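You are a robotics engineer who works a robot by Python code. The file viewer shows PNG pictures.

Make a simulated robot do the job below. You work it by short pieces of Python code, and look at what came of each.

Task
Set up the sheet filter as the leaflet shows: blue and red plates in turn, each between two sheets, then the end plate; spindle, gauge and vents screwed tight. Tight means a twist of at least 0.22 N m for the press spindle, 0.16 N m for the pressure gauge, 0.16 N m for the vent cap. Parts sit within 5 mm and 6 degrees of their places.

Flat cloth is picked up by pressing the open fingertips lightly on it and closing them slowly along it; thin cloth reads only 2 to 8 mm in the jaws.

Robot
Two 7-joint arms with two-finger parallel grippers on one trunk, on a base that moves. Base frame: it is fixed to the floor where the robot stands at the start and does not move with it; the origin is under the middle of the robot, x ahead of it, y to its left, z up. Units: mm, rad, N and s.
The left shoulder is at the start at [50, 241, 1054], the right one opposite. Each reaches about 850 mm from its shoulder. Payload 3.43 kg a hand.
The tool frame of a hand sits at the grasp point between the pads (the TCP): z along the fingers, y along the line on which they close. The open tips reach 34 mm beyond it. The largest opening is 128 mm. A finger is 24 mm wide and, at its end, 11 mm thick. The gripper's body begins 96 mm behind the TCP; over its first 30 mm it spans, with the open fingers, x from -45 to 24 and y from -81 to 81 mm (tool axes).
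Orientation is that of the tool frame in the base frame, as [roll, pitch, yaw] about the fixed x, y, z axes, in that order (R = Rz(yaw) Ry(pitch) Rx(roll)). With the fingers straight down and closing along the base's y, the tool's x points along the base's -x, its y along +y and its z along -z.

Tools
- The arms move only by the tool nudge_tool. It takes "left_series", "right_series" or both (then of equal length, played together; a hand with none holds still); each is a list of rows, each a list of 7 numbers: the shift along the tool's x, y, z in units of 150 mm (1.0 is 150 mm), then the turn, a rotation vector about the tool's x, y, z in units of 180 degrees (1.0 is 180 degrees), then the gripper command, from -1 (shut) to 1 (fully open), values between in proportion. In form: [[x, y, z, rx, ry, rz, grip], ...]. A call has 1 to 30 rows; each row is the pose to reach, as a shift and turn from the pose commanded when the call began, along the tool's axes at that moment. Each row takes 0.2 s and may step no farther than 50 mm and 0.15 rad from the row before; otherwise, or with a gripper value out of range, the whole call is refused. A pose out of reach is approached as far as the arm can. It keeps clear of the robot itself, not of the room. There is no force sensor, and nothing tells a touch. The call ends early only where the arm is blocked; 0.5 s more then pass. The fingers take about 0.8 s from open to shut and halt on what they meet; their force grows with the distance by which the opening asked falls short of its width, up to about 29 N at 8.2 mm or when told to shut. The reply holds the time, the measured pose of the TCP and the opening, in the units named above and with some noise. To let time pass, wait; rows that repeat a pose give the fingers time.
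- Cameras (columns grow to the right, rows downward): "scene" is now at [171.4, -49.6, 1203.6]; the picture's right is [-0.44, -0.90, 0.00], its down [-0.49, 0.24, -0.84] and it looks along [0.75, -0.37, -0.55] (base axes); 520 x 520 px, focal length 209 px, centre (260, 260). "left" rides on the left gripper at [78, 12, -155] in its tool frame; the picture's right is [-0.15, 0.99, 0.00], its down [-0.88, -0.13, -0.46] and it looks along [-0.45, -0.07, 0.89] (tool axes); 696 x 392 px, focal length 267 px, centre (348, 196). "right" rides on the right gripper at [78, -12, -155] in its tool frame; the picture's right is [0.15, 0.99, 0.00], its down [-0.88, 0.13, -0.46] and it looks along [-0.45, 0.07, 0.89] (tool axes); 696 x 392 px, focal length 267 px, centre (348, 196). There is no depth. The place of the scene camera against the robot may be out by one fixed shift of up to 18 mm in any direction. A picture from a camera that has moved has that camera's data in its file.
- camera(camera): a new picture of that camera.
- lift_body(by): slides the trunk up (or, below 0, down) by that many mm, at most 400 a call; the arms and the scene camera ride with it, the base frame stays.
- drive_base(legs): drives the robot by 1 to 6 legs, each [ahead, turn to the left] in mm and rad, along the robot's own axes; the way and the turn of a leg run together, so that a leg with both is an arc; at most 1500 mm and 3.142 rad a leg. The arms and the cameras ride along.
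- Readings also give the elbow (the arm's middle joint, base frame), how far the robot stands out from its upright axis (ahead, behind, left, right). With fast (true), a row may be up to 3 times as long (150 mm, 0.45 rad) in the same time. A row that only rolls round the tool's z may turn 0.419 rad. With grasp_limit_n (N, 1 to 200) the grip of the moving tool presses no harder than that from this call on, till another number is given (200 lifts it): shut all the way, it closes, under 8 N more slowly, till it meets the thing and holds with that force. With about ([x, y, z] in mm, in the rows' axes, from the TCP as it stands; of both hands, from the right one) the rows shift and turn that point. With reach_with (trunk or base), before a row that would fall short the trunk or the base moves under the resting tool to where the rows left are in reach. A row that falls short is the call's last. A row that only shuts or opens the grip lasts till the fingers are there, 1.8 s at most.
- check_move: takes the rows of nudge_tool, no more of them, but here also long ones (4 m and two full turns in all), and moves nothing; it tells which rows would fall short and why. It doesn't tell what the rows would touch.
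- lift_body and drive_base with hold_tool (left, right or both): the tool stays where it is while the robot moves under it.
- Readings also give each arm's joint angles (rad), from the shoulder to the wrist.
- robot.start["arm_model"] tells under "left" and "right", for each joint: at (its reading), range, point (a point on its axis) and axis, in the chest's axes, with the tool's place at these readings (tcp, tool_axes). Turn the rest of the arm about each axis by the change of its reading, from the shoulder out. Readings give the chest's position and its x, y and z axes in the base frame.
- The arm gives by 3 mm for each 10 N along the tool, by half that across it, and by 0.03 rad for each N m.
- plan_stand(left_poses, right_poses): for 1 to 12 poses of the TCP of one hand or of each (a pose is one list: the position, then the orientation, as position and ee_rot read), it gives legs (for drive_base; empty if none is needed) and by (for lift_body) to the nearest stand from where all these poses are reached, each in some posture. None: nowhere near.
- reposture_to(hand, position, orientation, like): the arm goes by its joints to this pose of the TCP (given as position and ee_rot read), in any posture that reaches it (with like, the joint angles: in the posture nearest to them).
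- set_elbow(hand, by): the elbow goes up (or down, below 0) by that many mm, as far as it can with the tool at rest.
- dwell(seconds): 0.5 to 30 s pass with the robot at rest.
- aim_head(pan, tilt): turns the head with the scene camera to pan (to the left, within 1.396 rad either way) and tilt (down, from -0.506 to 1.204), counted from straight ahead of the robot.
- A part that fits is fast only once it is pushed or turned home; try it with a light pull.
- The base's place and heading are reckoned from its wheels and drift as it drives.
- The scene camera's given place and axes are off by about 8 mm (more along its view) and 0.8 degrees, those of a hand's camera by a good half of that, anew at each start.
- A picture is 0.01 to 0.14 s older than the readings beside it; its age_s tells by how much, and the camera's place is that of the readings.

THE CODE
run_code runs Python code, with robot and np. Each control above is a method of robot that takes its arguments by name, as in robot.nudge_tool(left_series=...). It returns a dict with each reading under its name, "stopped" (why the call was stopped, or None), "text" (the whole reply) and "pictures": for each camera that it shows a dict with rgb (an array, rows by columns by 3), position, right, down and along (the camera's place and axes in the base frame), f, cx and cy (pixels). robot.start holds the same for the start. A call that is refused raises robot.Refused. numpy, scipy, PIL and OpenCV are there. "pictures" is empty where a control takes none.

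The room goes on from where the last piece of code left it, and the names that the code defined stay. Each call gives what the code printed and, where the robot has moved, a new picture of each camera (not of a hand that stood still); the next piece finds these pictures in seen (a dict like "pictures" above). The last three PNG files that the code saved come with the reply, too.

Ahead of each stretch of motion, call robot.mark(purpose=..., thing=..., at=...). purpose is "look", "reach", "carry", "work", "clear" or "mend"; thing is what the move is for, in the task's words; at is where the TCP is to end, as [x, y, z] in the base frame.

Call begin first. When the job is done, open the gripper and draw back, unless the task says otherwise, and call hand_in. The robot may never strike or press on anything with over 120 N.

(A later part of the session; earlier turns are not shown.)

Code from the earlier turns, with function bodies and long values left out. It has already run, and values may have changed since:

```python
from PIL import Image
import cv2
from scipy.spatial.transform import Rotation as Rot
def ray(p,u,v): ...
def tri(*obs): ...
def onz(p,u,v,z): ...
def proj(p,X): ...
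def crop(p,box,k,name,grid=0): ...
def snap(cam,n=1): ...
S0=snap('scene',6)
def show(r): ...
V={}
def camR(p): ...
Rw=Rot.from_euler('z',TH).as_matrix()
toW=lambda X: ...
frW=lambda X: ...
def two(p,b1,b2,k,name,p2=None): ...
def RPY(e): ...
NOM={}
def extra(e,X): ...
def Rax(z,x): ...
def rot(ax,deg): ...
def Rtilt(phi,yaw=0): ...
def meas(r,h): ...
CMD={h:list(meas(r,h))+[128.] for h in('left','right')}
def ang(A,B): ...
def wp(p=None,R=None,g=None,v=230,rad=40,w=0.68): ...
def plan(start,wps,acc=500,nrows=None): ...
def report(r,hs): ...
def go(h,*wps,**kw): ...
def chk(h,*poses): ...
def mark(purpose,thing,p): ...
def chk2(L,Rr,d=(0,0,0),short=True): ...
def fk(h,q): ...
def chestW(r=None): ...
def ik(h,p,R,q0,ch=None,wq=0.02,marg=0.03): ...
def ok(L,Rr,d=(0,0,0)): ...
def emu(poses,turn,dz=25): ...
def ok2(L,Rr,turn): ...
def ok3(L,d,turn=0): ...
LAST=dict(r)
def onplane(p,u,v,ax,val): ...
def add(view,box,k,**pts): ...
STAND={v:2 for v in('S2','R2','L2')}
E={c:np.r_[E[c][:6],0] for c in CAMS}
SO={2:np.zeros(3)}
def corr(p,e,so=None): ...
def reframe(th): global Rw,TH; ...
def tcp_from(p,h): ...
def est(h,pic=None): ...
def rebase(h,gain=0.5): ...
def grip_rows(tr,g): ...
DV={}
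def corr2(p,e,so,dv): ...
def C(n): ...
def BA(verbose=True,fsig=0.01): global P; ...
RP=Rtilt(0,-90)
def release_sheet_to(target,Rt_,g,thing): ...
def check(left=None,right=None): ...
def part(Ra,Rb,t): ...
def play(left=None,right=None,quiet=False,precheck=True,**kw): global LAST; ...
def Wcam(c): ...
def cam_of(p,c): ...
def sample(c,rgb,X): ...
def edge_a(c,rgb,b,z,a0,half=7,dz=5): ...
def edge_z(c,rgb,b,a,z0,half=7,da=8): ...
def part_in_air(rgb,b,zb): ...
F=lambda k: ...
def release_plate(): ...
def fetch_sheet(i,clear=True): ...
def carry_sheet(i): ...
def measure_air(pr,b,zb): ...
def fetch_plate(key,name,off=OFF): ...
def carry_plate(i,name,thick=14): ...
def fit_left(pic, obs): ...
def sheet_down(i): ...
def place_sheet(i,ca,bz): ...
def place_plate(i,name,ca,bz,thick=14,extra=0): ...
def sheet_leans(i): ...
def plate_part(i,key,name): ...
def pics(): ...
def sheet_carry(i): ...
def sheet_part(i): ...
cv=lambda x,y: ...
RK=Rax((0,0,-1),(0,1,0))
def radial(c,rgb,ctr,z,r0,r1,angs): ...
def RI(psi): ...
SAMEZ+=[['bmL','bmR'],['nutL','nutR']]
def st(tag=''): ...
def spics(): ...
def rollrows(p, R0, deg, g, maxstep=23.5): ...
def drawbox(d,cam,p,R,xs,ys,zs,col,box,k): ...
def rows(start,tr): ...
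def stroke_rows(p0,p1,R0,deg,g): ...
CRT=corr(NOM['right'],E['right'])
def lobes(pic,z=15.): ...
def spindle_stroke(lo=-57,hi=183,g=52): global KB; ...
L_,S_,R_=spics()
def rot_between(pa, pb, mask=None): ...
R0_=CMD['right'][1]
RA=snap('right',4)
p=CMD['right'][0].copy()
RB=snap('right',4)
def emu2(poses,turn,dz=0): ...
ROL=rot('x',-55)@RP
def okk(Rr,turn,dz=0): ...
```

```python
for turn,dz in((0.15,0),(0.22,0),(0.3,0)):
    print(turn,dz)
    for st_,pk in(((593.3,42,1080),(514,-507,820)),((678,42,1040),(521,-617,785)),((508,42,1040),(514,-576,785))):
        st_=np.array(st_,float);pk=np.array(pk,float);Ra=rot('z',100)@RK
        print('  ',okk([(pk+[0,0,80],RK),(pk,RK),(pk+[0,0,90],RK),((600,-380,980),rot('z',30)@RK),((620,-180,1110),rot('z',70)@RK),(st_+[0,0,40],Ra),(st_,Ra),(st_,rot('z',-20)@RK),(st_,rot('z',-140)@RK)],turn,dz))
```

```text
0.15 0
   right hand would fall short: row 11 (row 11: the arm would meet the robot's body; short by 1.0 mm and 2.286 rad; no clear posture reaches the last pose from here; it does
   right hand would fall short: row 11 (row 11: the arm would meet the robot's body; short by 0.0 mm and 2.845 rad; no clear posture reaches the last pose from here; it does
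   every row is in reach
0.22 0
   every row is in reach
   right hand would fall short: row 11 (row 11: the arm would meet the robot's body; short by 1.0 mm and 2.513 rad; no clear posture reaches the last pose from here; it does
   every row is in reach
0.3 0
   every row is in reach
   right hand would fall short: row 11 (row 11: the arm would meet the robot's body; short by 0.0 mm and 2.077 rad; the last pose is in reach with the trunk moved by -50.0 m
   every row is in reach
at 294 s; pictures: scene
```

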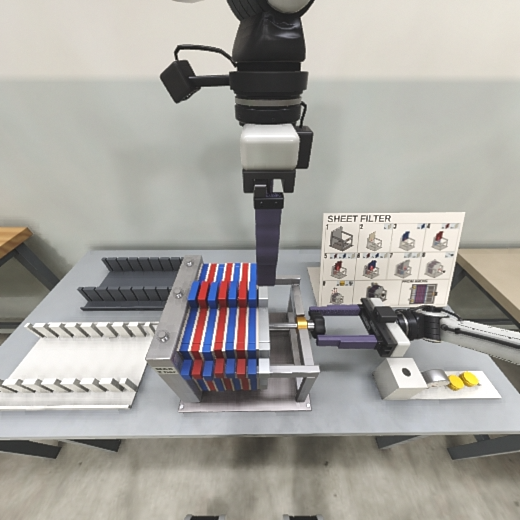

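```python
for turn,dz in((0.36,0),(0.42,0),(0.5,0),(0.3,-60)):
    print(turn,dz)
    for st_,pk in(((593.3,42,1080),(514,-507,820)),((678,42,1040),(521,-617,785)),((508,42,1040),(514,-576,785))):
        st_=np.array(st_,float);pk=np.array(pk,float);Ra=rot('z',130)@RK
        print('  ',okk([(pk+[0,0,80],RK),(pk,RK),(pk+[0,0,90],RK),((600,-380,980),rot('z',30)@RK),((620,-180,1110),rot('z',70)@RK),(st_+[0,0,40],Ra),(st_,Ra),(st_,rot('z',0)@RK),(st_,rot('z',-130)@RK)],turn,dz))
```

```text
0.36 0
   every row is in reach
   right hand would fall short: row 11 (row 11: joint 6 at its end (1 is at the shoulder); short by 0.0 mm and 2.618 rad; the last pose is in reach with the trunk moved by -
   every row is in reach
0.42 0
   every row is in reach
   right hand would fall short: row 11 (row 11: joint 3, 6 at its end (1 is at the shoulder); short by 3.0 mm and 2.164 rad; another posture of the arm reaches the last pose
   every row is in reach
0.5 0
   every row is in reach
   every row is in reach
   every row is in reach
0.3 -60
   right hand would fall short: row 11 (row 11: the arm would meet the robot's body; short by 0.0 mm and 2.705 rad; no clear posture reaches the last pose from here; it does
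   right hand would fall short: row 11 (row 11: joint 6 at its end (1 is at the shoulder); short by 0.0 mm and 3.054 rad; another posture of the arm reaches the last pose; w
   every row is in reach
at 294 s; pictures: scene
```

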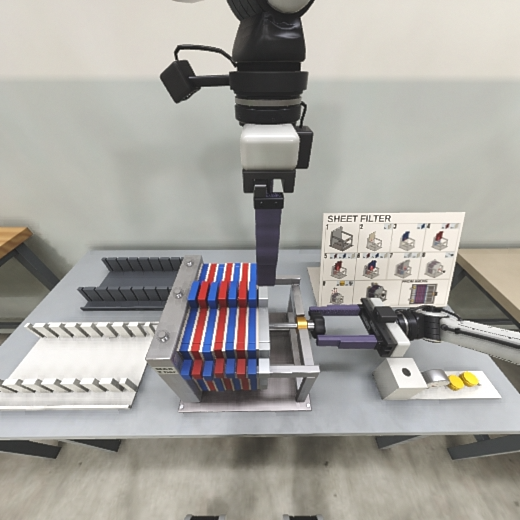

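```python
p=CMD['right'][0].copy();GH=np.array([514.3,-507,892])
mark('reach','pressure gauge',GH)
tr=plan(CMD['right'],[wp(p+[0,-32,0],RI(175),v=120,rad=12),wp((585,-335,935),rot('x',-15)@RI(85),rad=40,w=0.7),wp((540,-440,935),rot('x',-65)@RI(15),rad=40,w=0.7),wp(GH,RK,52,w=0.7)])
tl=plan(CMD['left'],[wp((594,150,1120),part(RP,ROL,0.55),rad=60),wp((594,235,1062),ROL,128)])
print(len(tr),len(tl))
r=play(left=tl,right=tr)
R15=snap('right',6);L15=snap('left',6);S15=snap('scene',6)
crop(R15,(270,80,430,270),6,'a.png',10)
rebase('right',0)
```

```text
29 11
left t=301.2 W=[ 595.23  235.88 1061.2 ] dp=[ 1.23  0.88 -0.8 ] dR(mrad,W)=[-3.07 -1.47 -4.67] open=126.2 q=[1.857, 1.351, -1.936, 1.48, 2.608, -1.426, -1.569] chest=1201.4
right t=301.2 W=[ 514.83 -507.3   892.8 ] dp=[ 0.53 -0.3   0.8 ] dR(mrad,W)=[ 1.   -3.59  1.2 ] open=51.8 q=[1.19, 1.471, -1.414, 2.005, -1.7, 1.384, -1.035] chest=1201.4
rebase right dp [1.32 0.15 0.26] dR [ 0.12 -4.21  1.04] (cam-read [ 1.58  0.91 -1.08] [-1.76 -1.24 -0.33] )
at 301 s; pictures: scene, right, left, a.png
```

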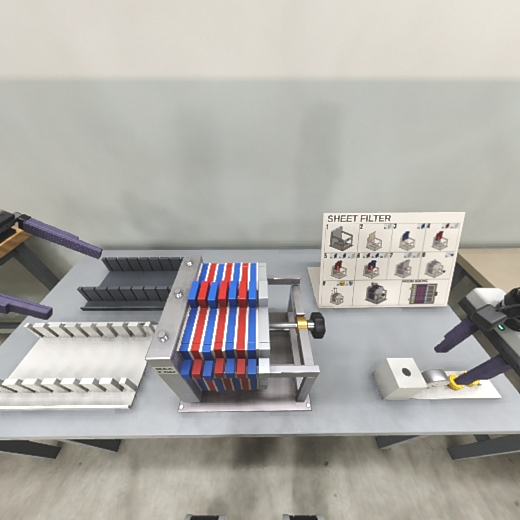

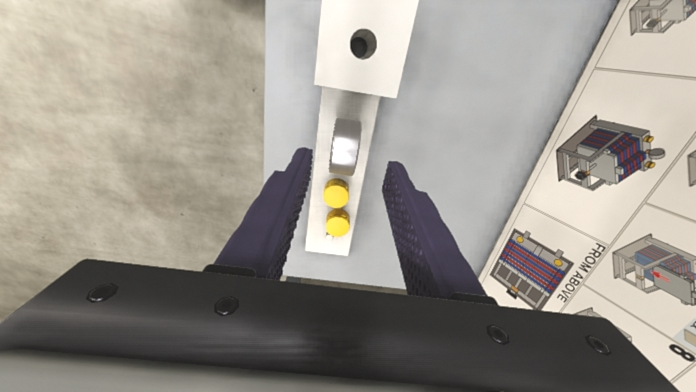

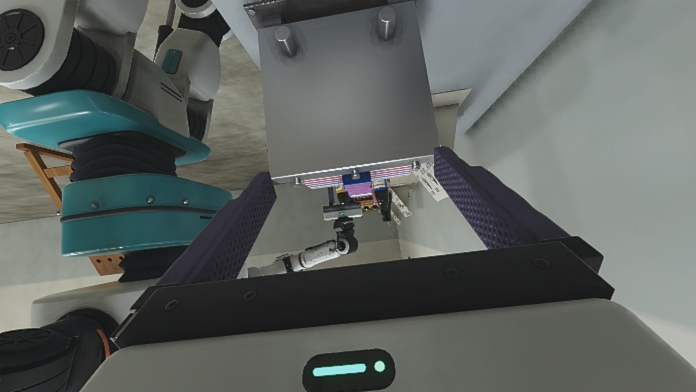

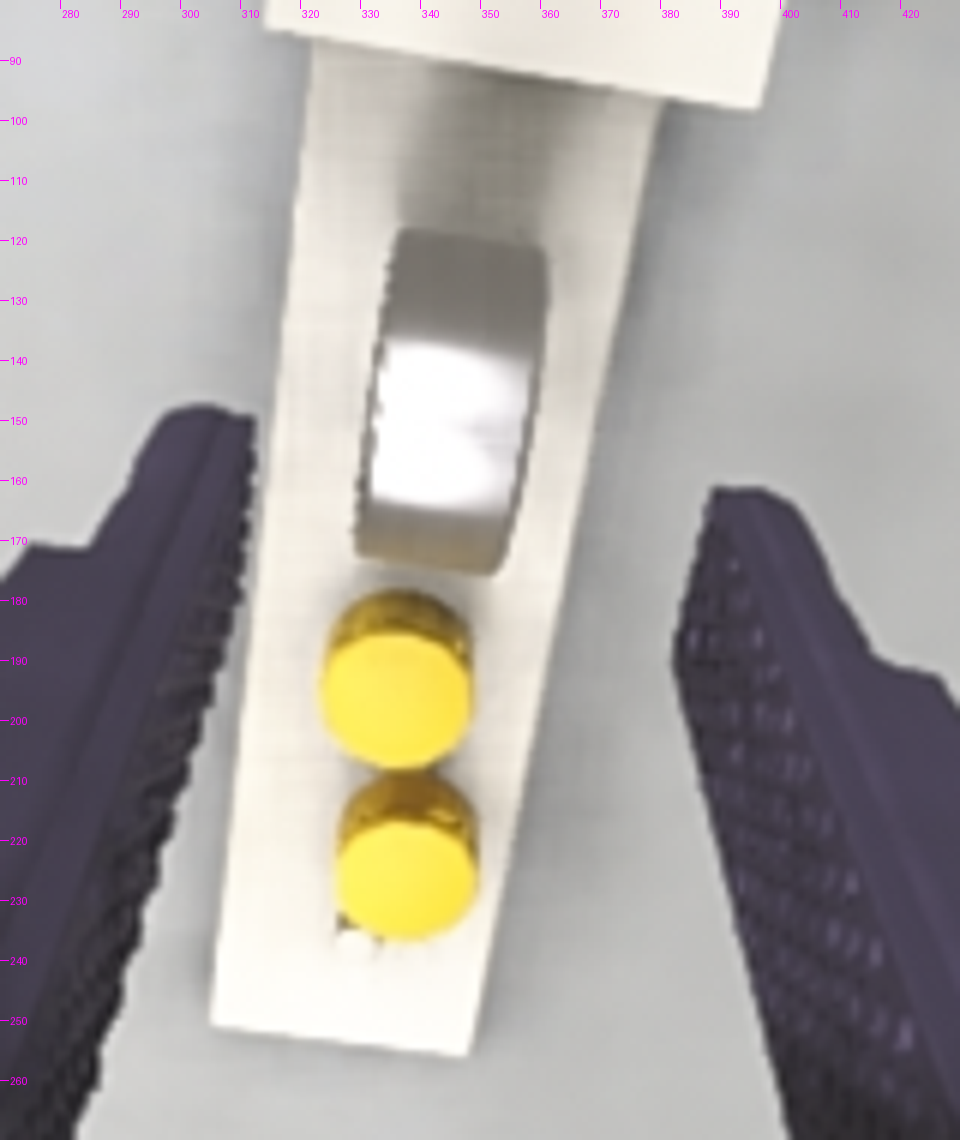

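```python
V['R15']=('right',R15);V['L15']=('left',L15)
add('R15',(270,80),6,kblFR=(265,30),kblBR=(762,110),ktrFR=(210,1024),ktrBR=(469,1057),kcap1=(396,701),kcap2=(407,877))
add('R12',(220,60),5,kblFR=(461,544))
add('S14',(280,290),9,kblBR=(1196,610))
SAMEZ+=[['kblFL','kblFR','kblBR']]
BA(verbose=['k'])
crop(S15,(410,355,470,400),16,'a.png',5)
crop(S0,(470,315,520,365),16,'b.png',5)
crop(L15,(260,130,450,220),7,'c.png',10)
def okk(Rr,turn,dz=0):
    L=emu2([((594,235,1062),ROL)]*len(Rr),turn,dz);Rr=emu2(Rr,turn,dz)
    return robot.check_move(left_series=rows(CMD['left'],[(a,b,64) for a,b in L]),right_series=rows(CMD['right'],[(a,b,64) for a,b in Rr]))['text'][:170]
for turn,dz in((0.22,0),(0.3,0),(0.38,0)):
    print(turn,dz)
    for st_,pk in(((593.3,42,1080),(514,-507,820)),((678,42,1040),(521,-617,785)),((508,42,1040),(514,-576,785))):
        st_=np.array(st_,float);pk=np.array(pk,float);Ra=rot('z',130)@RK
        print('  ',okk([(pk+[0,0,80],RK),(pk,RK),(pk+[0,0,90],RK),((600,-380,980),rot('z',30)@RK),((620,-180,1110),rot('z',70)@RK),(st_+[0,0,40],Ra),(st_,Ra)]+[(st_,rot('z',130-k)@RK) for k in range(40,321,40)],turn,dz))
```

```text
scene [13.53  0.29 20.2 ] [ 0.42  0.06 -0.04] f% 0.66
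right [-0.86 -0.02 12.68] [-0.7   0.36 -0.49] f% 0.39
left [-4.06  0.5  -5.47] [-0.15  0.19  0.21] f% 0.21
cost 187.13875340225684 941
kblFL       [ 484.6 -396.5  831.2] 6 {}
kblBL       [ 544.  -396.3  831.2] 7 {}
ktrFR       [ 485.2 -674.7  749.2] 6 {}
ktrBR       [ 544.3 -674.9  749.2] 6 {}
knob        [ 514.  -426.4  864.4] 5 {}
kcap1       [ 514.2 -576.8  767.2] 6 {}
kcap2       [ 521.9 -616.9  767.2] 6 {}
kspot       [ 510.6 -636.9  756.8] 4 {}
kblFR       [ 484.2 -456.9  831.2] 2 {}
kblBR       [ 544.  -456.4  831.2] 2 {}
0.22 0
   every row is in reach
   every row is in reach
   every row is in reach
0.3 0
   every row is in reach
   every row is in reach
   every row is in reach
0.38 0
   every row is in reach
   every row is in reach
   every row is in reach
at 301 s; pictures: scene, a.png, b.png, c.png
```

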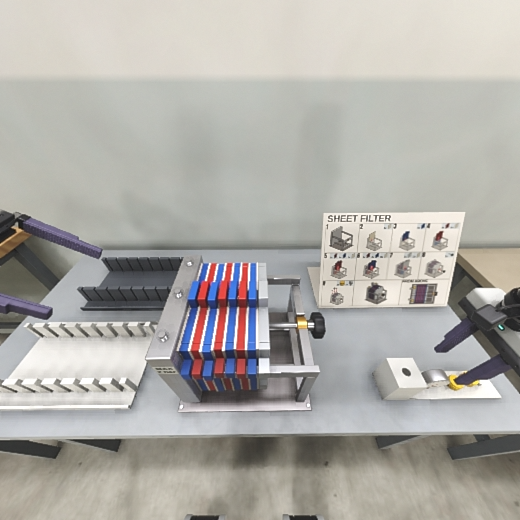

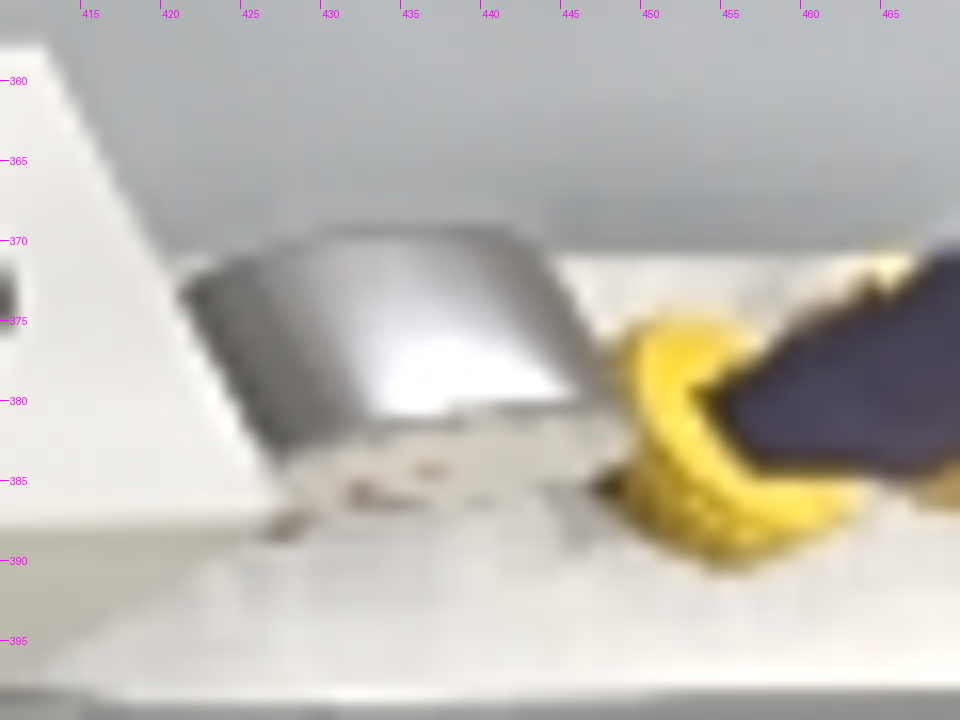

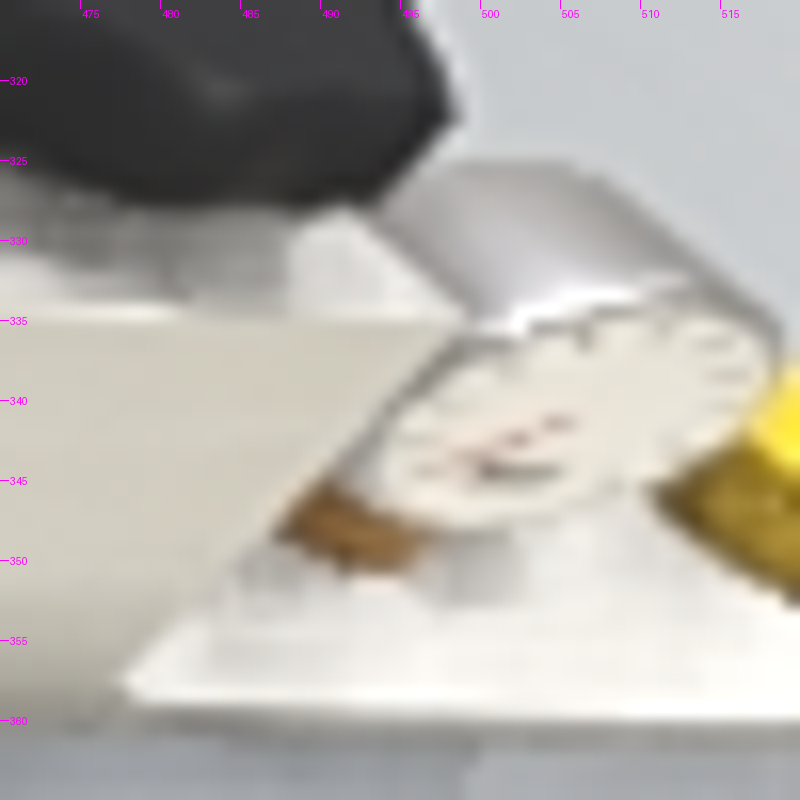

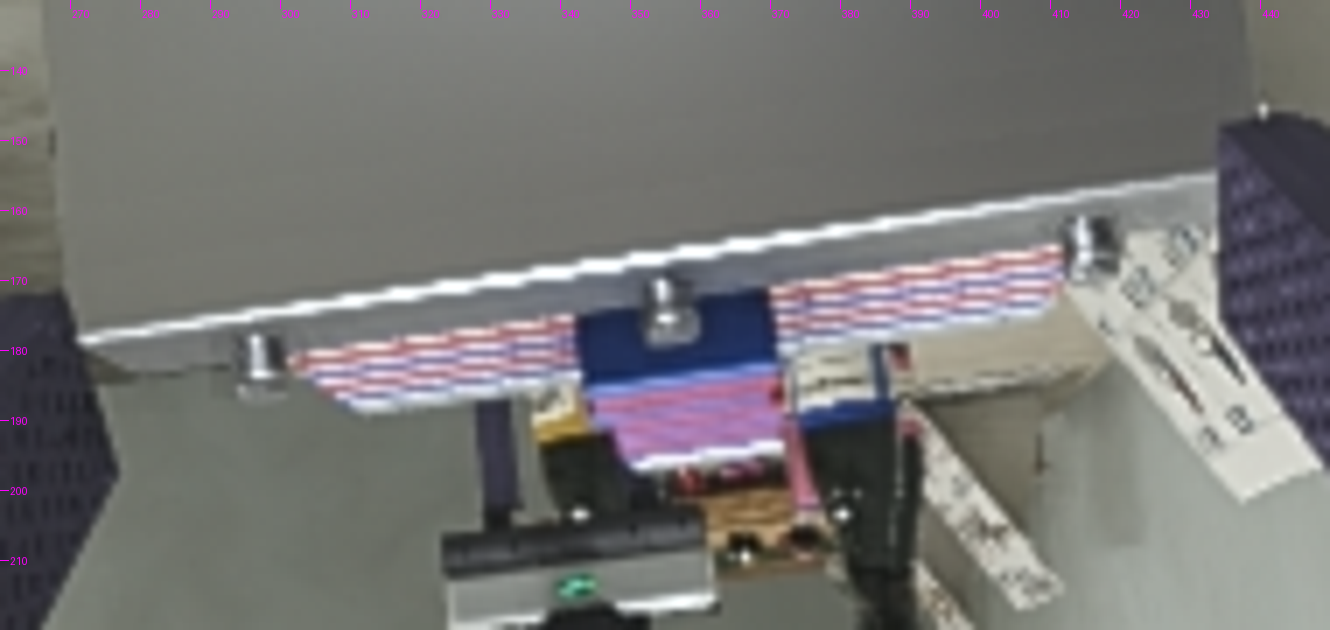

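```python
T_=[('R15',(270+470/6,80+236/6),1),('R15',(270+425/6,80+566/6),-1),('R12',(220+570/5,60+800/5),-1),('S15',(410+580/16,355+312/16),-1),('R3',(130+592/8,50+340/8),-1),('R3',(130+836/8,50+350/8),1),('R2',(70+447/6,30+315/6),-1)]
V['S15']=('scene',S15)
A_=[];b_=[]
for v,uv,sg in T_:
    o,d=ray(Wcam(C(v)),*uv);n=np.array([-d[2],d[1]]);n/=np.linalg.norm(n)
    if n[0]<0:n=-n
    A_.append([n[0],n[1],sg]);b_.append(n@o[1:])
x=np.linalg.lstsq(np.array(A_),np.array(b_),rcond=None)[0];print('b,z,r',x,np.array(A_)@x-b_)
c=Wcam(C('R15'))
for uv in((372,400),(535,420)): print(onplane(c,270+uv[0]/6,80+uv[1]/6,2,x[1]+x[2]*0.95))
for uv in((395,235),(546,255),(356,550),(500,568)): print(onplane(c,270+uv[0]/6,80+uv[1]/6,2,x[1]))
for uv in((319,690),(474,712),(335,868),(479,886)): print('cap',onplane(c,270+uv[0]/6,80+uv[1]/6,2,767.2))
```

```text
b,z,r [-512.17  786.45   26.17] [ 0.38  0.05 -0.79  0.55 -0.02 -0.37  0.23]
[ 502.37 -505.73  811.31]
[ 525.98 -504.97  811.31]
[ 502.28 -487.49  786.45]
[ 525.47 -486.82  786.45]
[ 503.01 -539.61  786.45]
[ 527.27 -539.05  786.45]
cap [ 499.72 -576.99  767.2 ]
cap [ 529.23 -577.07  767.2 ]
cap [ 507.54 -616.3   767.2 ]
cap [ 536.61 -616.1   767.2 ]
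at 301 s; pictures: none, as the robot has not moved
```

```python
rebase('right',0.7)
GG=np.array([514.3,-512.4,813.0])
mark('reach','pressure gauge',GG)
r=play(right=grip_rows(plan(CMD['right'],[wp(GG+[0,0,48],RK,44,v=130,rad=10),wp(GG,v=100)]),0))
GE=est('right');print(GE[0],1000*Rot.from_matrix(GE[1]@RK.T).as_rotvec())
assert 20<r['right_opening']<27
R16=snap('right',4)
mark('carry','pressure gauge',(593.3,42,1090))
r=go('right',wp(GG+[0,0,22],v=70,rad=0),wp(GG+[0,0,125],v=200))
R17=snap('right',4);two(R16,(290,110,410,260),(290,110,410,260),5,'a.png',R17)
```

```text
rebase right dp [1.32 0.15 0.26] dR [ 0.12 -4.21  1.04] (cam-read [ 1.58  0.91 -1.08] [-1.76 -1.24 -0.33] )
right t=303.8 W=[ 513.23 -513.03  813.1 ] dp=[-1.07 -0.63  0.1 ] dR(mrad,W)=[ 1.01  5.59 -2.79] open=23.3 q=[1.171, 1.398, -1.63, 1.895, -1.791, 1.171, -1.033] chest=1200.2
[ 514.17 -513.46  812.92] [-0.72  5.37 -2.99]
right t=305.6 W=[ 512.7  -511.61  938.  ] dp=[-1.6   0.79  0.  ] dR(mrad,W)=[ 1.01  5.59 -2.79] open=23.3 q=[1.344, 1.501, -1.426, 2.023, -1.618, 1.51, -1.056] chest=1200.2
at 306 s; pictures: scene, right, a.png
```

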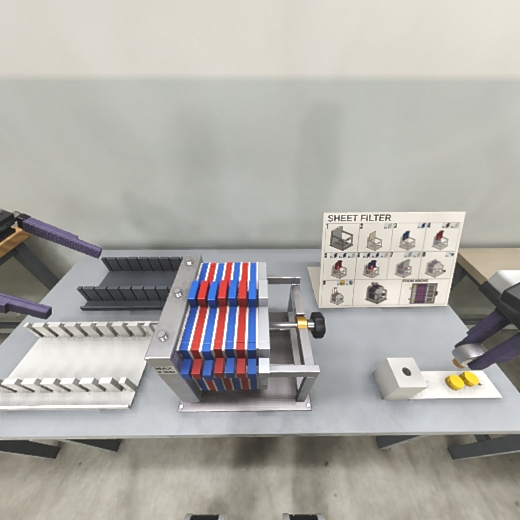

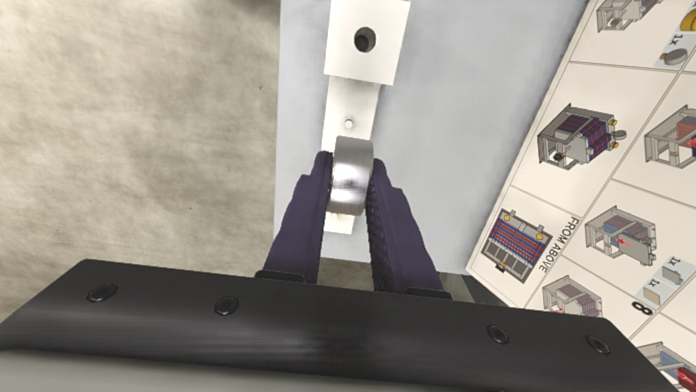

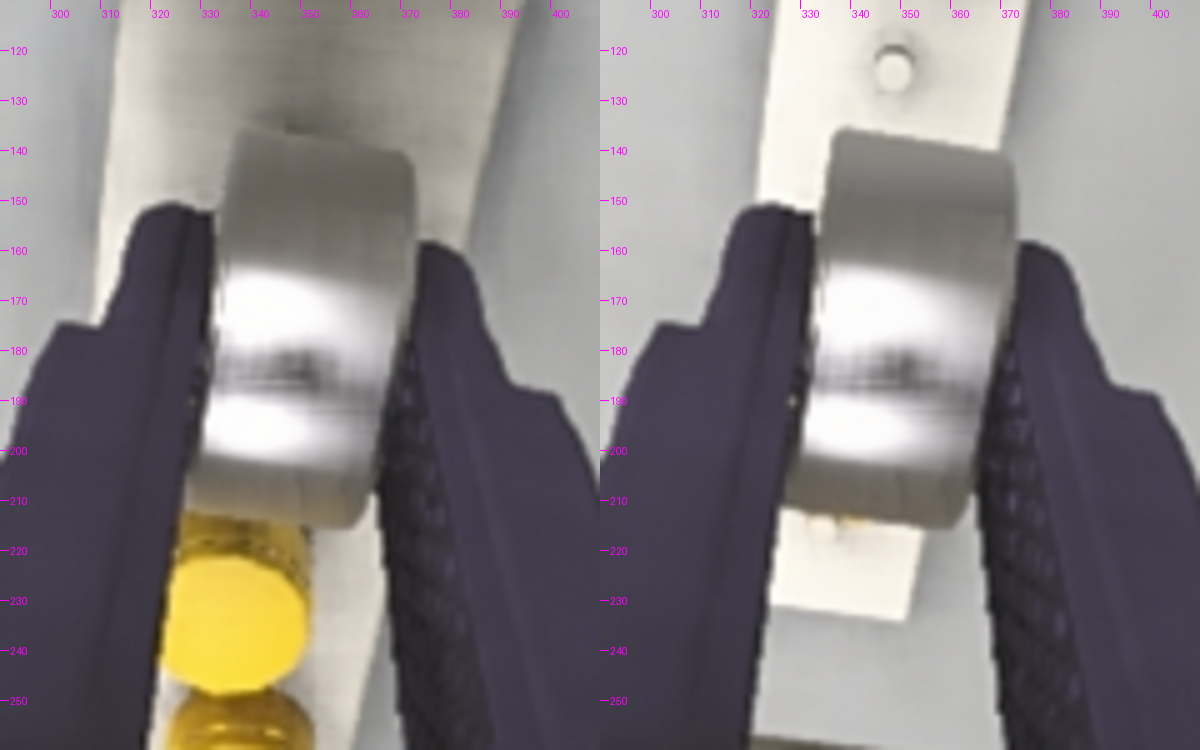

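```python
A_=[];b_=[]
for uv,sg in(((290+325/5,110+138/5),1),((290+270/5,110+521/5),-1)):
    o,d=ray(CRT,*uv);n=np.array([d[2],-d[0]]);n/=np.linalg.norm(n);A_.append(n);b_.append(n@o[[0,2]]-sg*26)
print('gauge centre in tool x,z',np.linalg.solve(np.array(A_),np.array(b_)),'x if z=26.4:',[(b_[i]-A_[i][1]*26.4)/A_[i][0] for i in(0,1)])
mark('carry','pressure gauge',(606,-410,938))
r=robot.drive_base(legs=[[0,0.26]],hold_tool='left');print(r['text'][:1200]);LAST=dict(r)
for h in CMD:
    p,R,_,_=est(h);CMD[h]=[p,R,CMD[h][2]];print(h,p)
S18=snap('scene',6);L18=snap('left',6);R18=snap('right',6)
```

```text
gauge centre in tool x,z [ 0.03 24.2 ] x if z=26.4: [np.float64(-0.5552302259607625), np.float64(-1.3055530968914357)]
time: 308.6
left_position: [636.1, -74.8, 1061.6]
left_ee_rot: [-3.137, 0.962, 1.078]
left_opening: 126.2
left_joint angles: [1.763, 0.857, -1.932, 1.192, 2.74, -1.45, -1.669]
left_elbow: [464.9, 228.7, 1240.0]
right_position: [343.2, -646.1, 936.7]
right_ee_rot: [-3.138, 0.0, 1.341]
right_opening: 23.3
right_joint angles: [1.328, 1.503, -1.421, 2.025, -1.625, 1.499, -1.061]
right_elbow: [51.0, -710.6, 1195.0]
trunk travel left (down, up): [-375.0, 26.0]
robot x, y, heading: [95.2, -153.5, -0.244]
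stands out: [607.0, 280.0, 530.0, 610.0]
chest position: [95.2, -154.0, 1202.8]
chest axes: [[0.9706, -0.2407, -0.0002], [0.2407, 0.9706, 0.0001], [0.0002, -0.0001, 1.0]]
head pan, tilt: [0.0, 0.752]
left [ 596.5   233.06 1061.95]
right [ 607.25 -407.99  936.64]
at 309 s; pictures: scene, right
```

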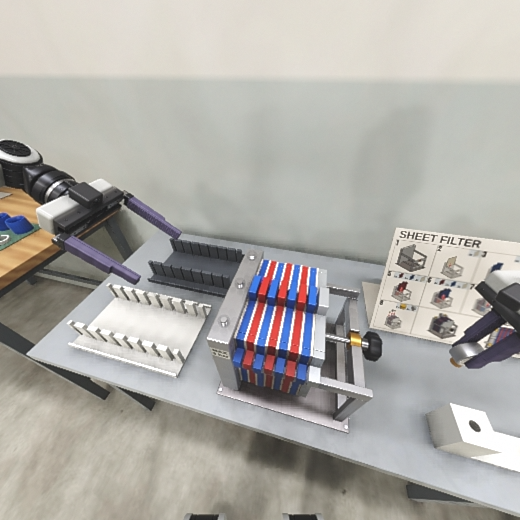

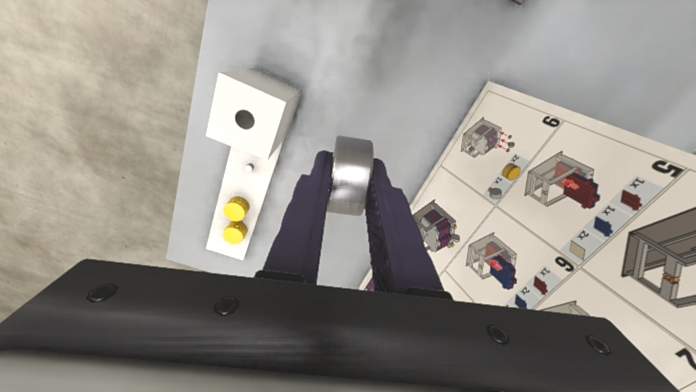

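```python
crop(S18,(195,235,385,440),6,'a.png',10)
crop(R18,(190,55,320,270),5,'b.png',10)
crop(L18,(260,130,450,220),7,'c.png',10)
```

```text
at 309 s; pictures: a.png, b.png, c.png
```

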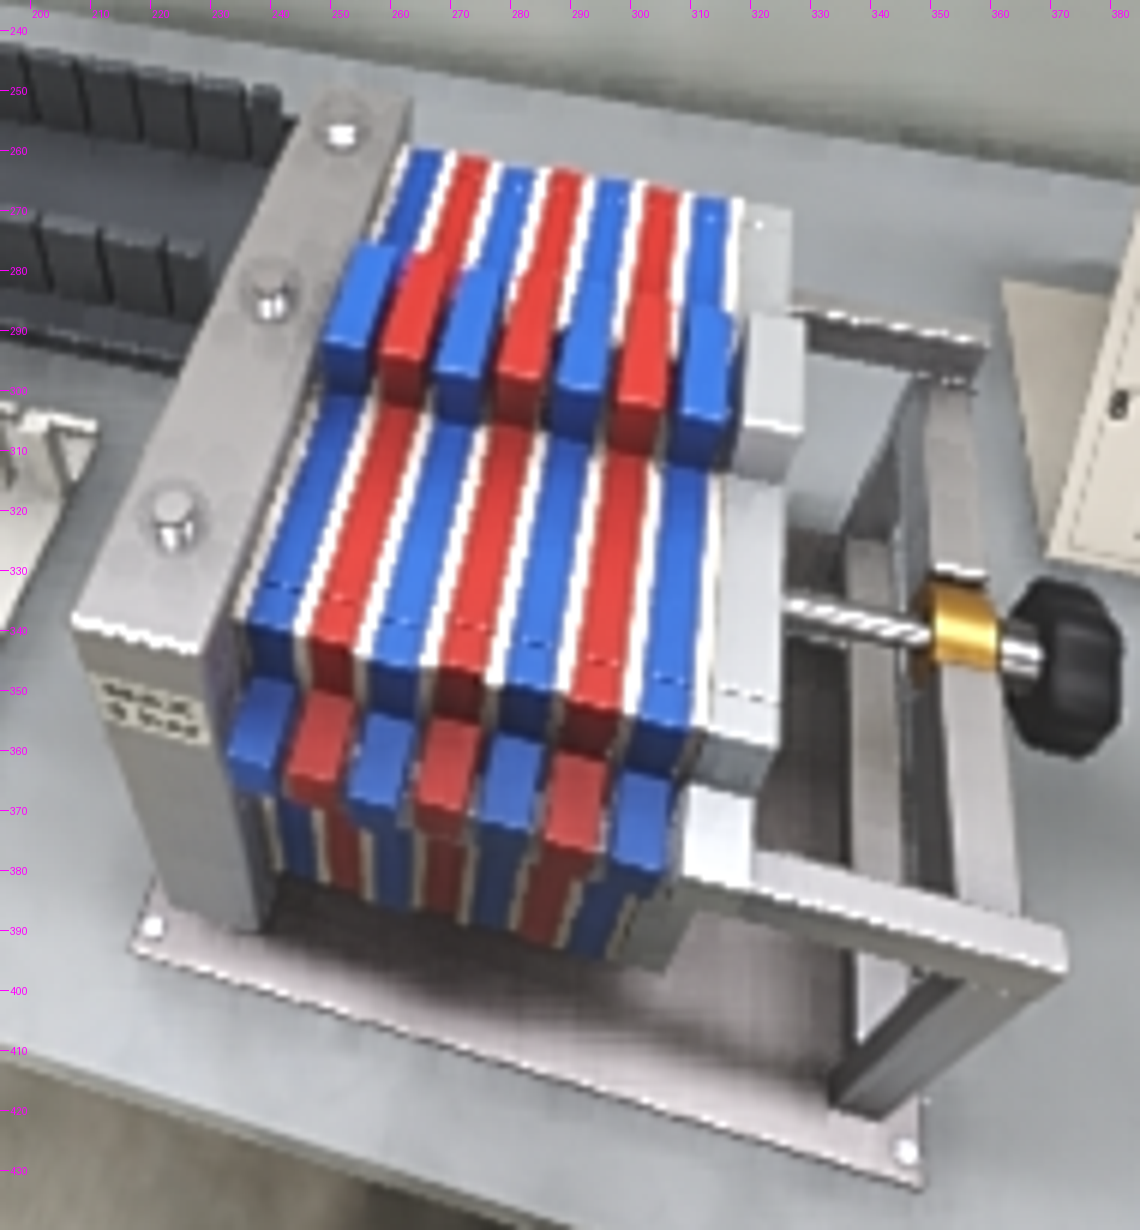

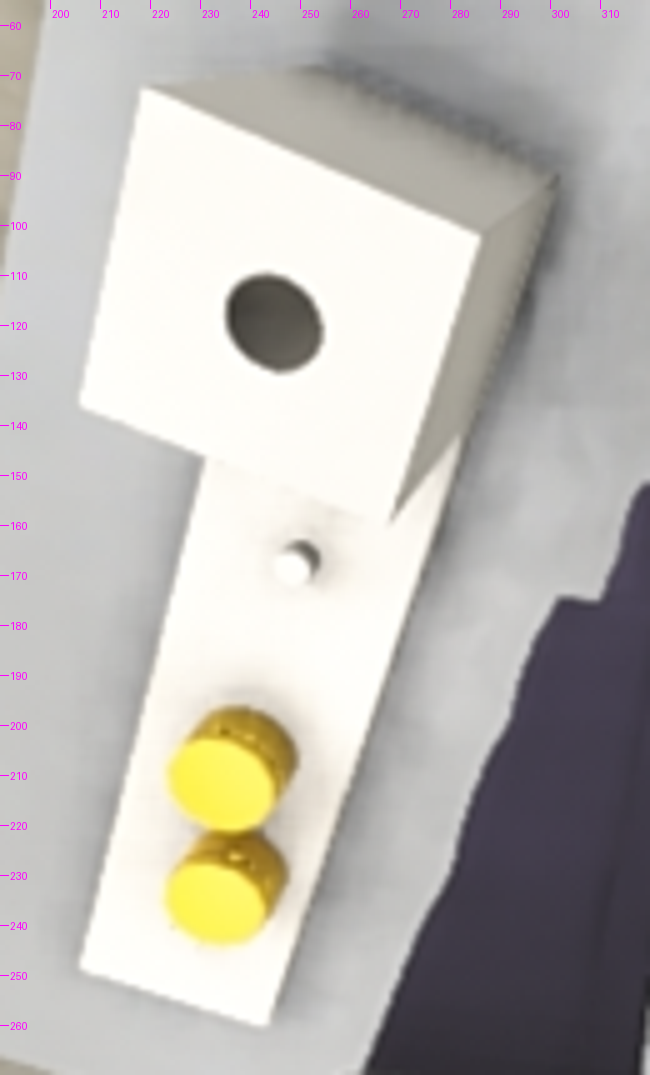

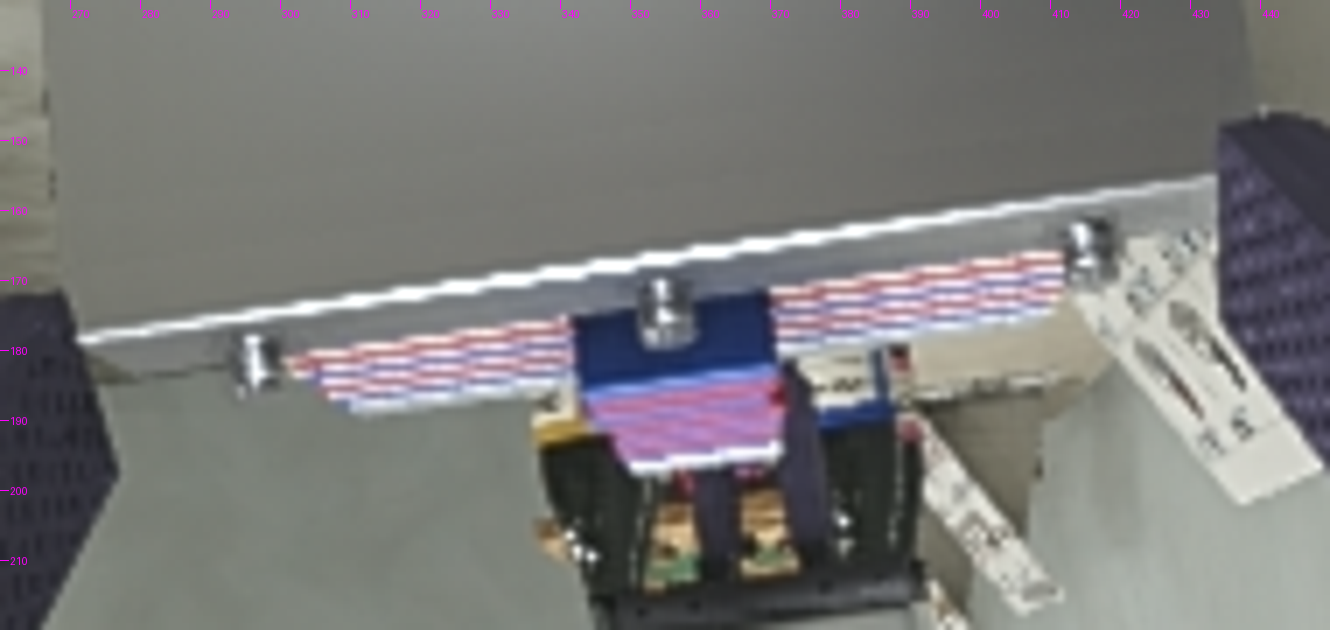

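```python
for n,c,p in(('S18','scene',S18),('L18','left',L18),('R18','right',R18)): V[n]=(c,p);STAND[n]=4
SO[4]=np.zeros(3)
add('S18',(195,235),6,boltFL=(153,927),boltFR=(907,1152),hFL=(72,619),hFR=(197,653),hBR=(413,97),s1=(173,506),s2=(270,280),s3=(343,112),railF_R_f=(1069,971),railF_R_b=(1062,930),railB_R_f=(990,348))
add('R18',(190,55),5,kblFL=(141,87),kblBL=(482,236),kblFR=(78,405),kblBR=(390,525),ktrFR=(78,968),ktrBR=(268,1027),kcap1=(222,785),kcap2=(215,903))
add('L18',(260,130),7,s1=(260,393),s2=(669,341),s3=(1097,279),hFL=(78,343))
add('L15',(260,130),7,s1=(262,393),s2=(671,339),s3=(1097,277),hFL=(78,343))
BA(verbose=['s1','s2','s3','kcap','hF']);print(SO,[DV[v] for v in('S18','L18','R18')])
T4=Rot.from_rotvec([0,0,SO[4][2]]).as_matrix();c4=np.array([130,-60,0.]);t4=np.r_[SO[4][:2],0]
fix=lambda X:T4@(np.array(X,float)-c4)+c4+t4
def meas(r,h): return toW(fix(r[h+'_position'])),Rw.T@T4@RPY(r[h+'_ee_rot'])
def tcp_from(p,h):
    Rc=camR(p);Rn=camR(NOM[h]);R=Rc@Rn.T;return toW(fix(p['position']-R@NOM[h]['position'])),Rw.T@T4@R
def cam_of(p,c): return Wcam(corr(p,E[c],SO[4]))
for h in CMD:
    p,R,_,_=est(h);CMD[h]=[p,R,CMD[h][2]];print(h,p,Rot.from_matrix(R@RK.T).as_rotvec())
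ST={k:toW(P[k]) for k in('s1','s2','s3')}
RY=lambda d:rot('z',d)@RK
def carry_path(tgt,yaw):
    return plan(CMD['right'],[wp((615,-350,1030),RY(yaw*0.3),rad=60),wp((620,-170,1118),RY(yaw*0.65),rad=60),wp(np.array([tgt[0],tgt[1],1118]),RY(yaw),rad=20),wp(tgt,v=100)])
tgt=ST['s2']*[1,1,0]+[0,0,1088]
for yaw in(90,120,150): 
    tr=carry_path(tgt,yaw);print(yaw,len(tr),check(right=tr[::2]+[tr[-1]]+rollrows(tgt,RY(yaw),320,0)))
```

```text
scene [13.57  0.55 19.96] [ 0.44  0.09 -0.03] f% 0.63
right [-0.68 -0.04 12.28] [-0.71  0.34 -0.48] f% 0.39
left [-4.21  0.59 -5.63] [-0.14  0.2   0.23] f% 0.15
cost 207.41297603947277 1022
hFL         [ 477.3   60.7 1000.8] 11 {}
hFR         [ 477.1   23.8 1000.7] 11 {'R2': 1.2}
s1          [ 508.3   42.3 1013.2] 12 {}
s2          [ 592.9   42.  1013.3] 11 {}
s3          [ 677.8   42.3 1013.2] 11 {}
kcap1       [ 514.2 -577.2  766.7] 7 {}
kcap2       [ 521.8 -617.4  766.7] 7 {}
{2: array([-1.3 , -1.99, -0.01]), 4: array([-1.09, -0.67,  0.  ])} [array([-1.63, -0.18, -0.19, -0.  ,  0.  , -0.  ]), array([ 0.35,  0.16, -0.11,  0.  , -0.  ,  0.  ]), array([ 0.2 ,  0.01,  0.07, -0.  , -0.  , -0.  ])]
left [ 595.16  233.34 1061.95] [-0.96  0.   -0.  ]
right [ 607.86 -407.68  936.64] [-0.    0.    0.26]
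90 15 right hand would fall short: row 23, 24 (row 23: joint 3, 7 at its end (1 is at the shoulder); short by 1.0 mm and 0.14 rad; another posture of the arm reaches the last pose; with reach_with the robot looks for a place from which the rows are in reach)
120 17 every row is in reach
150 21 every row is in reach
at 309 s; pictures: scene
```

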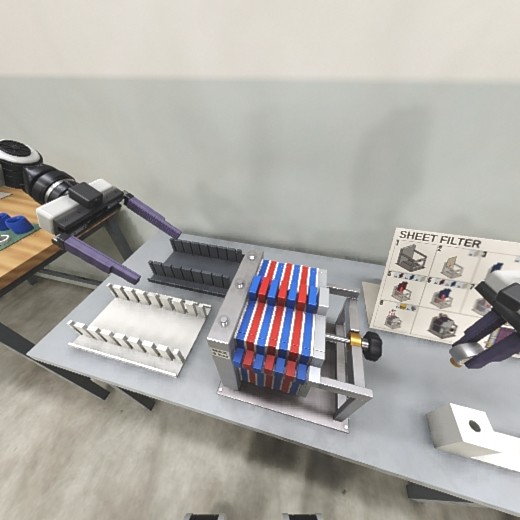

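```python
tgt=np.array([593.1,42.1,1086])
tr=carry_path(tgt,180);print(len(tr),check(right=tr[::2]+[tr[-1]]+rollrows(tgt,RY(180),330,0)))
mark('carry','pressure gauge',tgt)
r=play(right=tr)
def gpics(a):
    L_=snap('left',6);S_=snap('scene',6);R_=snap('right',3)
    import io
    cl,cs=cam_of(L_,'left'),cam_of(S_,'scene');X=np.array([a,42,1025.]);ims=[];bx=[]
    for pp,cc,hw,k in((L_,cl,34,9),(S_,cs,30,10)):
        u,v=proj(cc,X).round().astype(int);b=(int(u-hw),int(v-hw),int(u+hw),int(v+hw));bx.append((b,k))
        f=io.BytesIO();f.name='x.png';crop(pp,b,k,f,10);f.seek(0);ims.append(Image.open(f))
    f=io.BytesIO();f.name='x.png';crop(R_,(290,110,410,245),4.5,f,10);f.seek(0);ims.append(Image.open(f))
    im=Image.new('RGB',(sum(i.width for i in ims),612));x=0
    for i in ims: im.paste(i,(x,0));x+=i.width
    im.save('a.png');print(bx);return L_,S_,R_,cl,cs,bx
G=gpics(593);st()
```

```text
25 right hand would fall short: row 12, 13, 14, 15 (row 12: joint 7 at its end (1 is at the shoulder); short by 28.0 mm and 0.14 rad; another posture of the arm reaches the last pose; with reach_with the robot looks for a place from which the rows are in reach)
Traceback (most recent call last):
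  File "code78", line 5, in <module>
    r=play(right=tr)
  File "code33", line 9, in play
    if 'every row is in reach' not in c: raise RuntimeError('precheck: '+c)
                                         ^^^^^^^^^^^^^^^^^^^^^^^^^^^^^^^^^^
RuntimeError: precheck: right hand would fall short: row 22, 23, 24, 25 (row 22: joint 6, 7 at its end (1 is at the shoulder); short by 13.0 mm and 0.07 rad; another posture of the arm reaches the last pose; with reach_with the robot looks for a place from which the rows are in reach)
at 309 s; pictures: scene
```

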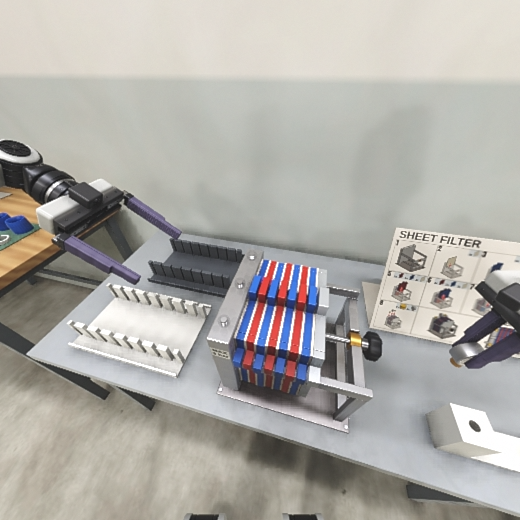

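```python
def gpics(a):
    L_=snap('left',6);S_=snap('scene',6);R_=snap('right',3)
    import io
    cl,cs=cam_of(L_,'left'),cam_of(S_,'scene');X=np.array([a,42,1025.]);ims=[];bx=[]
    for pp,cc,hw,k in((L_,cl,34,9),(S_,cs,30,10)):
        u,v=proj(cc,X).round().astype(int);b=(int(u-hw),int(v-hw),int(u+hw),int(v+hw));bx.append((b,k))
        f=io.BytesIO();f.name='x.png';crop(pp,b,k,f,10);f.seek(0);ims.append(Image.open(f))
    f=io.BytesIO();f.name='x.png';crop(R_,(290,110,410,245),4.5,f,10);f.seek(0);ims.append(Image.open(f))
    im=Image.new('RGB',(sum(i.width for i in ims),612));x=0
    for i in ims: im.paste(i,(x,0));x+=i.width
    im.save('a.png');print(bx);return L_,S_,R_,cl,cs,bx
YAW=135
tr=carry_path(tgt,YAW);print(len(tr),check(right=tr[::2]+[tr[-1]]+rollrows(tgt,RY(YAW),330,0)))
r=play(right=tr)
G=gpics(593);st();print([ (k,v) for k,v in LAST.items() if 'allow' in k])
```

```text
19 every row is in reach
right t=312.7 W=[ 591.42   41.5  1087.  ] dp=[-1.68 -0.6   1.  ] dR(mrad,W)=[-1.    0.42  3.24] open=23.3 q=[1.794, 0.11, -1.485, 1.37, -1.372, 1.721, -2.395] chest=1202.4
[((323, 152, 391, 220), 9), ((210, 249, 270, 309), 10)]
 W [ 591.53   42.25 1086.78] dp [-1.57  0.15  0.78] dR [-0.35 -0.28  1.2 ] open 23.3 q [1.794, 0.11, -1.485, 1.37, -1.372, 1.721, -2.395]
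[("right joints allow a turn about the tool's z of", [5.934, -0.524])]
at 313 s; pictures: scene, right, a.png
```

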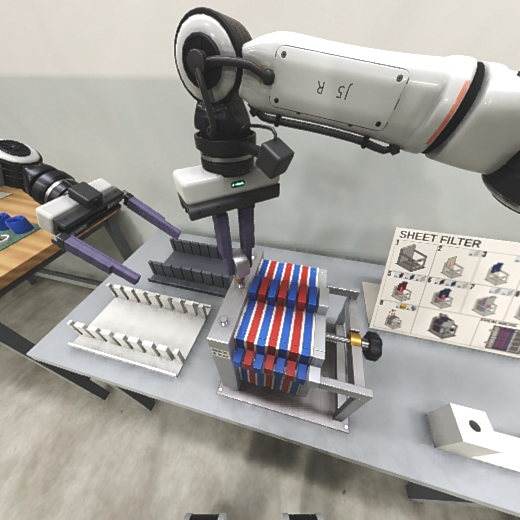

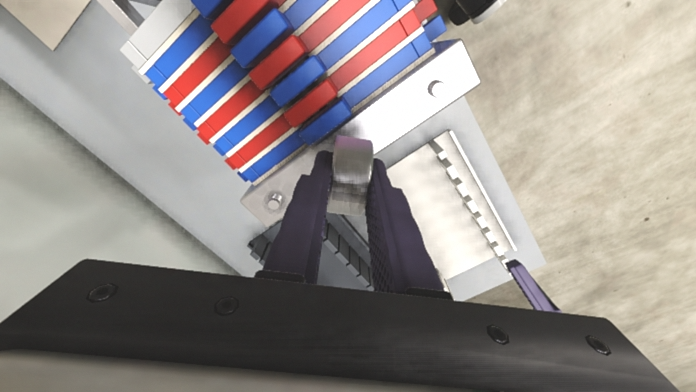

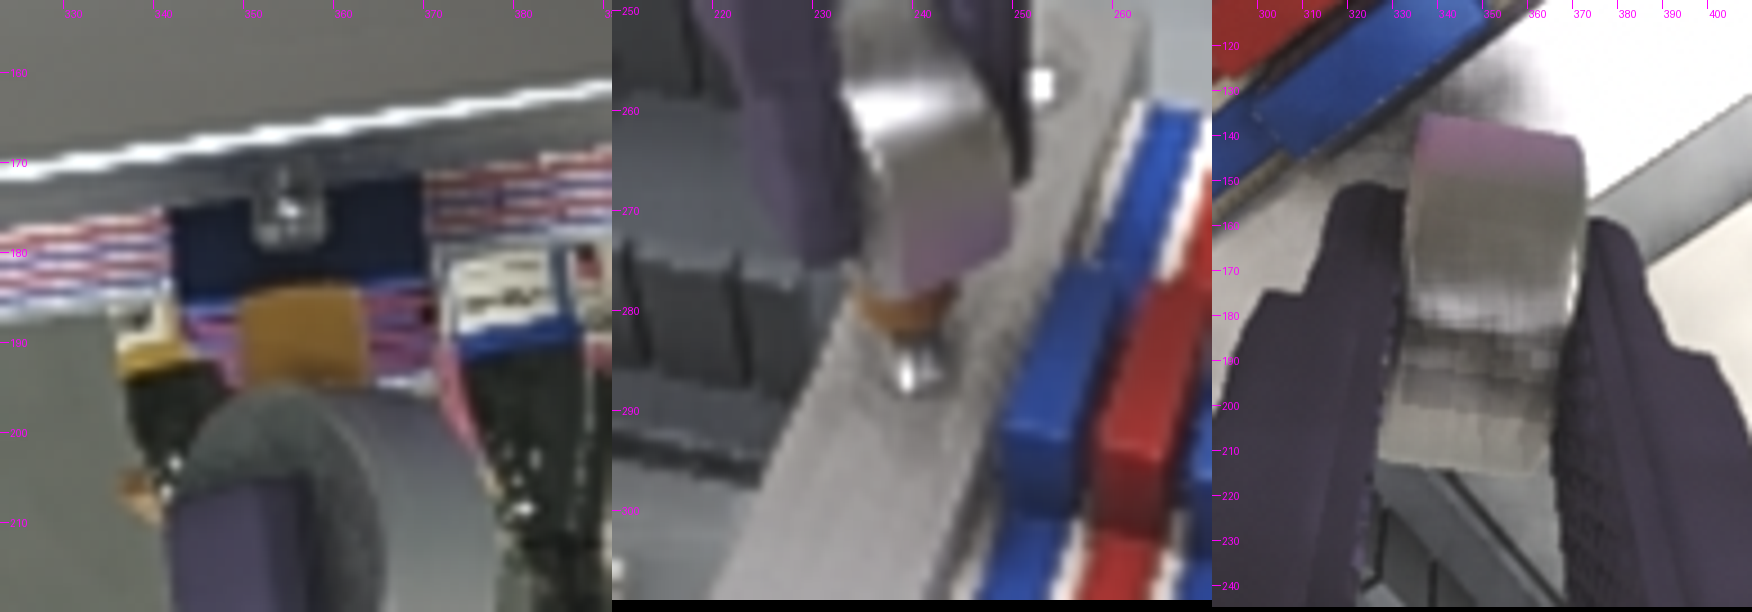

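```python
cl=G[3];print('stem bottom',onplane(cl,323+300/9,152+289/9,1,42),'stud top',onplane(cl,323+292/9,152+243/9,1,42))
p=np.array([593.3,41.5,1071.5])
mark('carry','pressure gauge',p)
r=go('right',wp(p+[0,0,9],v=30,rad=2),wp(p,v=20),quiet=True);st()
G=gpics(593)
```

```text
stem bottom [ 592.07   42.   1021.77] stud top [ 591.76   42.   1014.39]
 W [ 593.32   40.28 1076.66] dp [ 0.02 -1.22  5.16] dR [ 2.24 -0.38 -0.97] open 23.3 q [1.778, 0.12, -1.494, 1.382, -1.386, 1.705, -2.393]
[((323, 152, 391, 220), 9), ((210, 249, 270, 309), 10)]
at 314 s; pictures: scene, right, a.png
```

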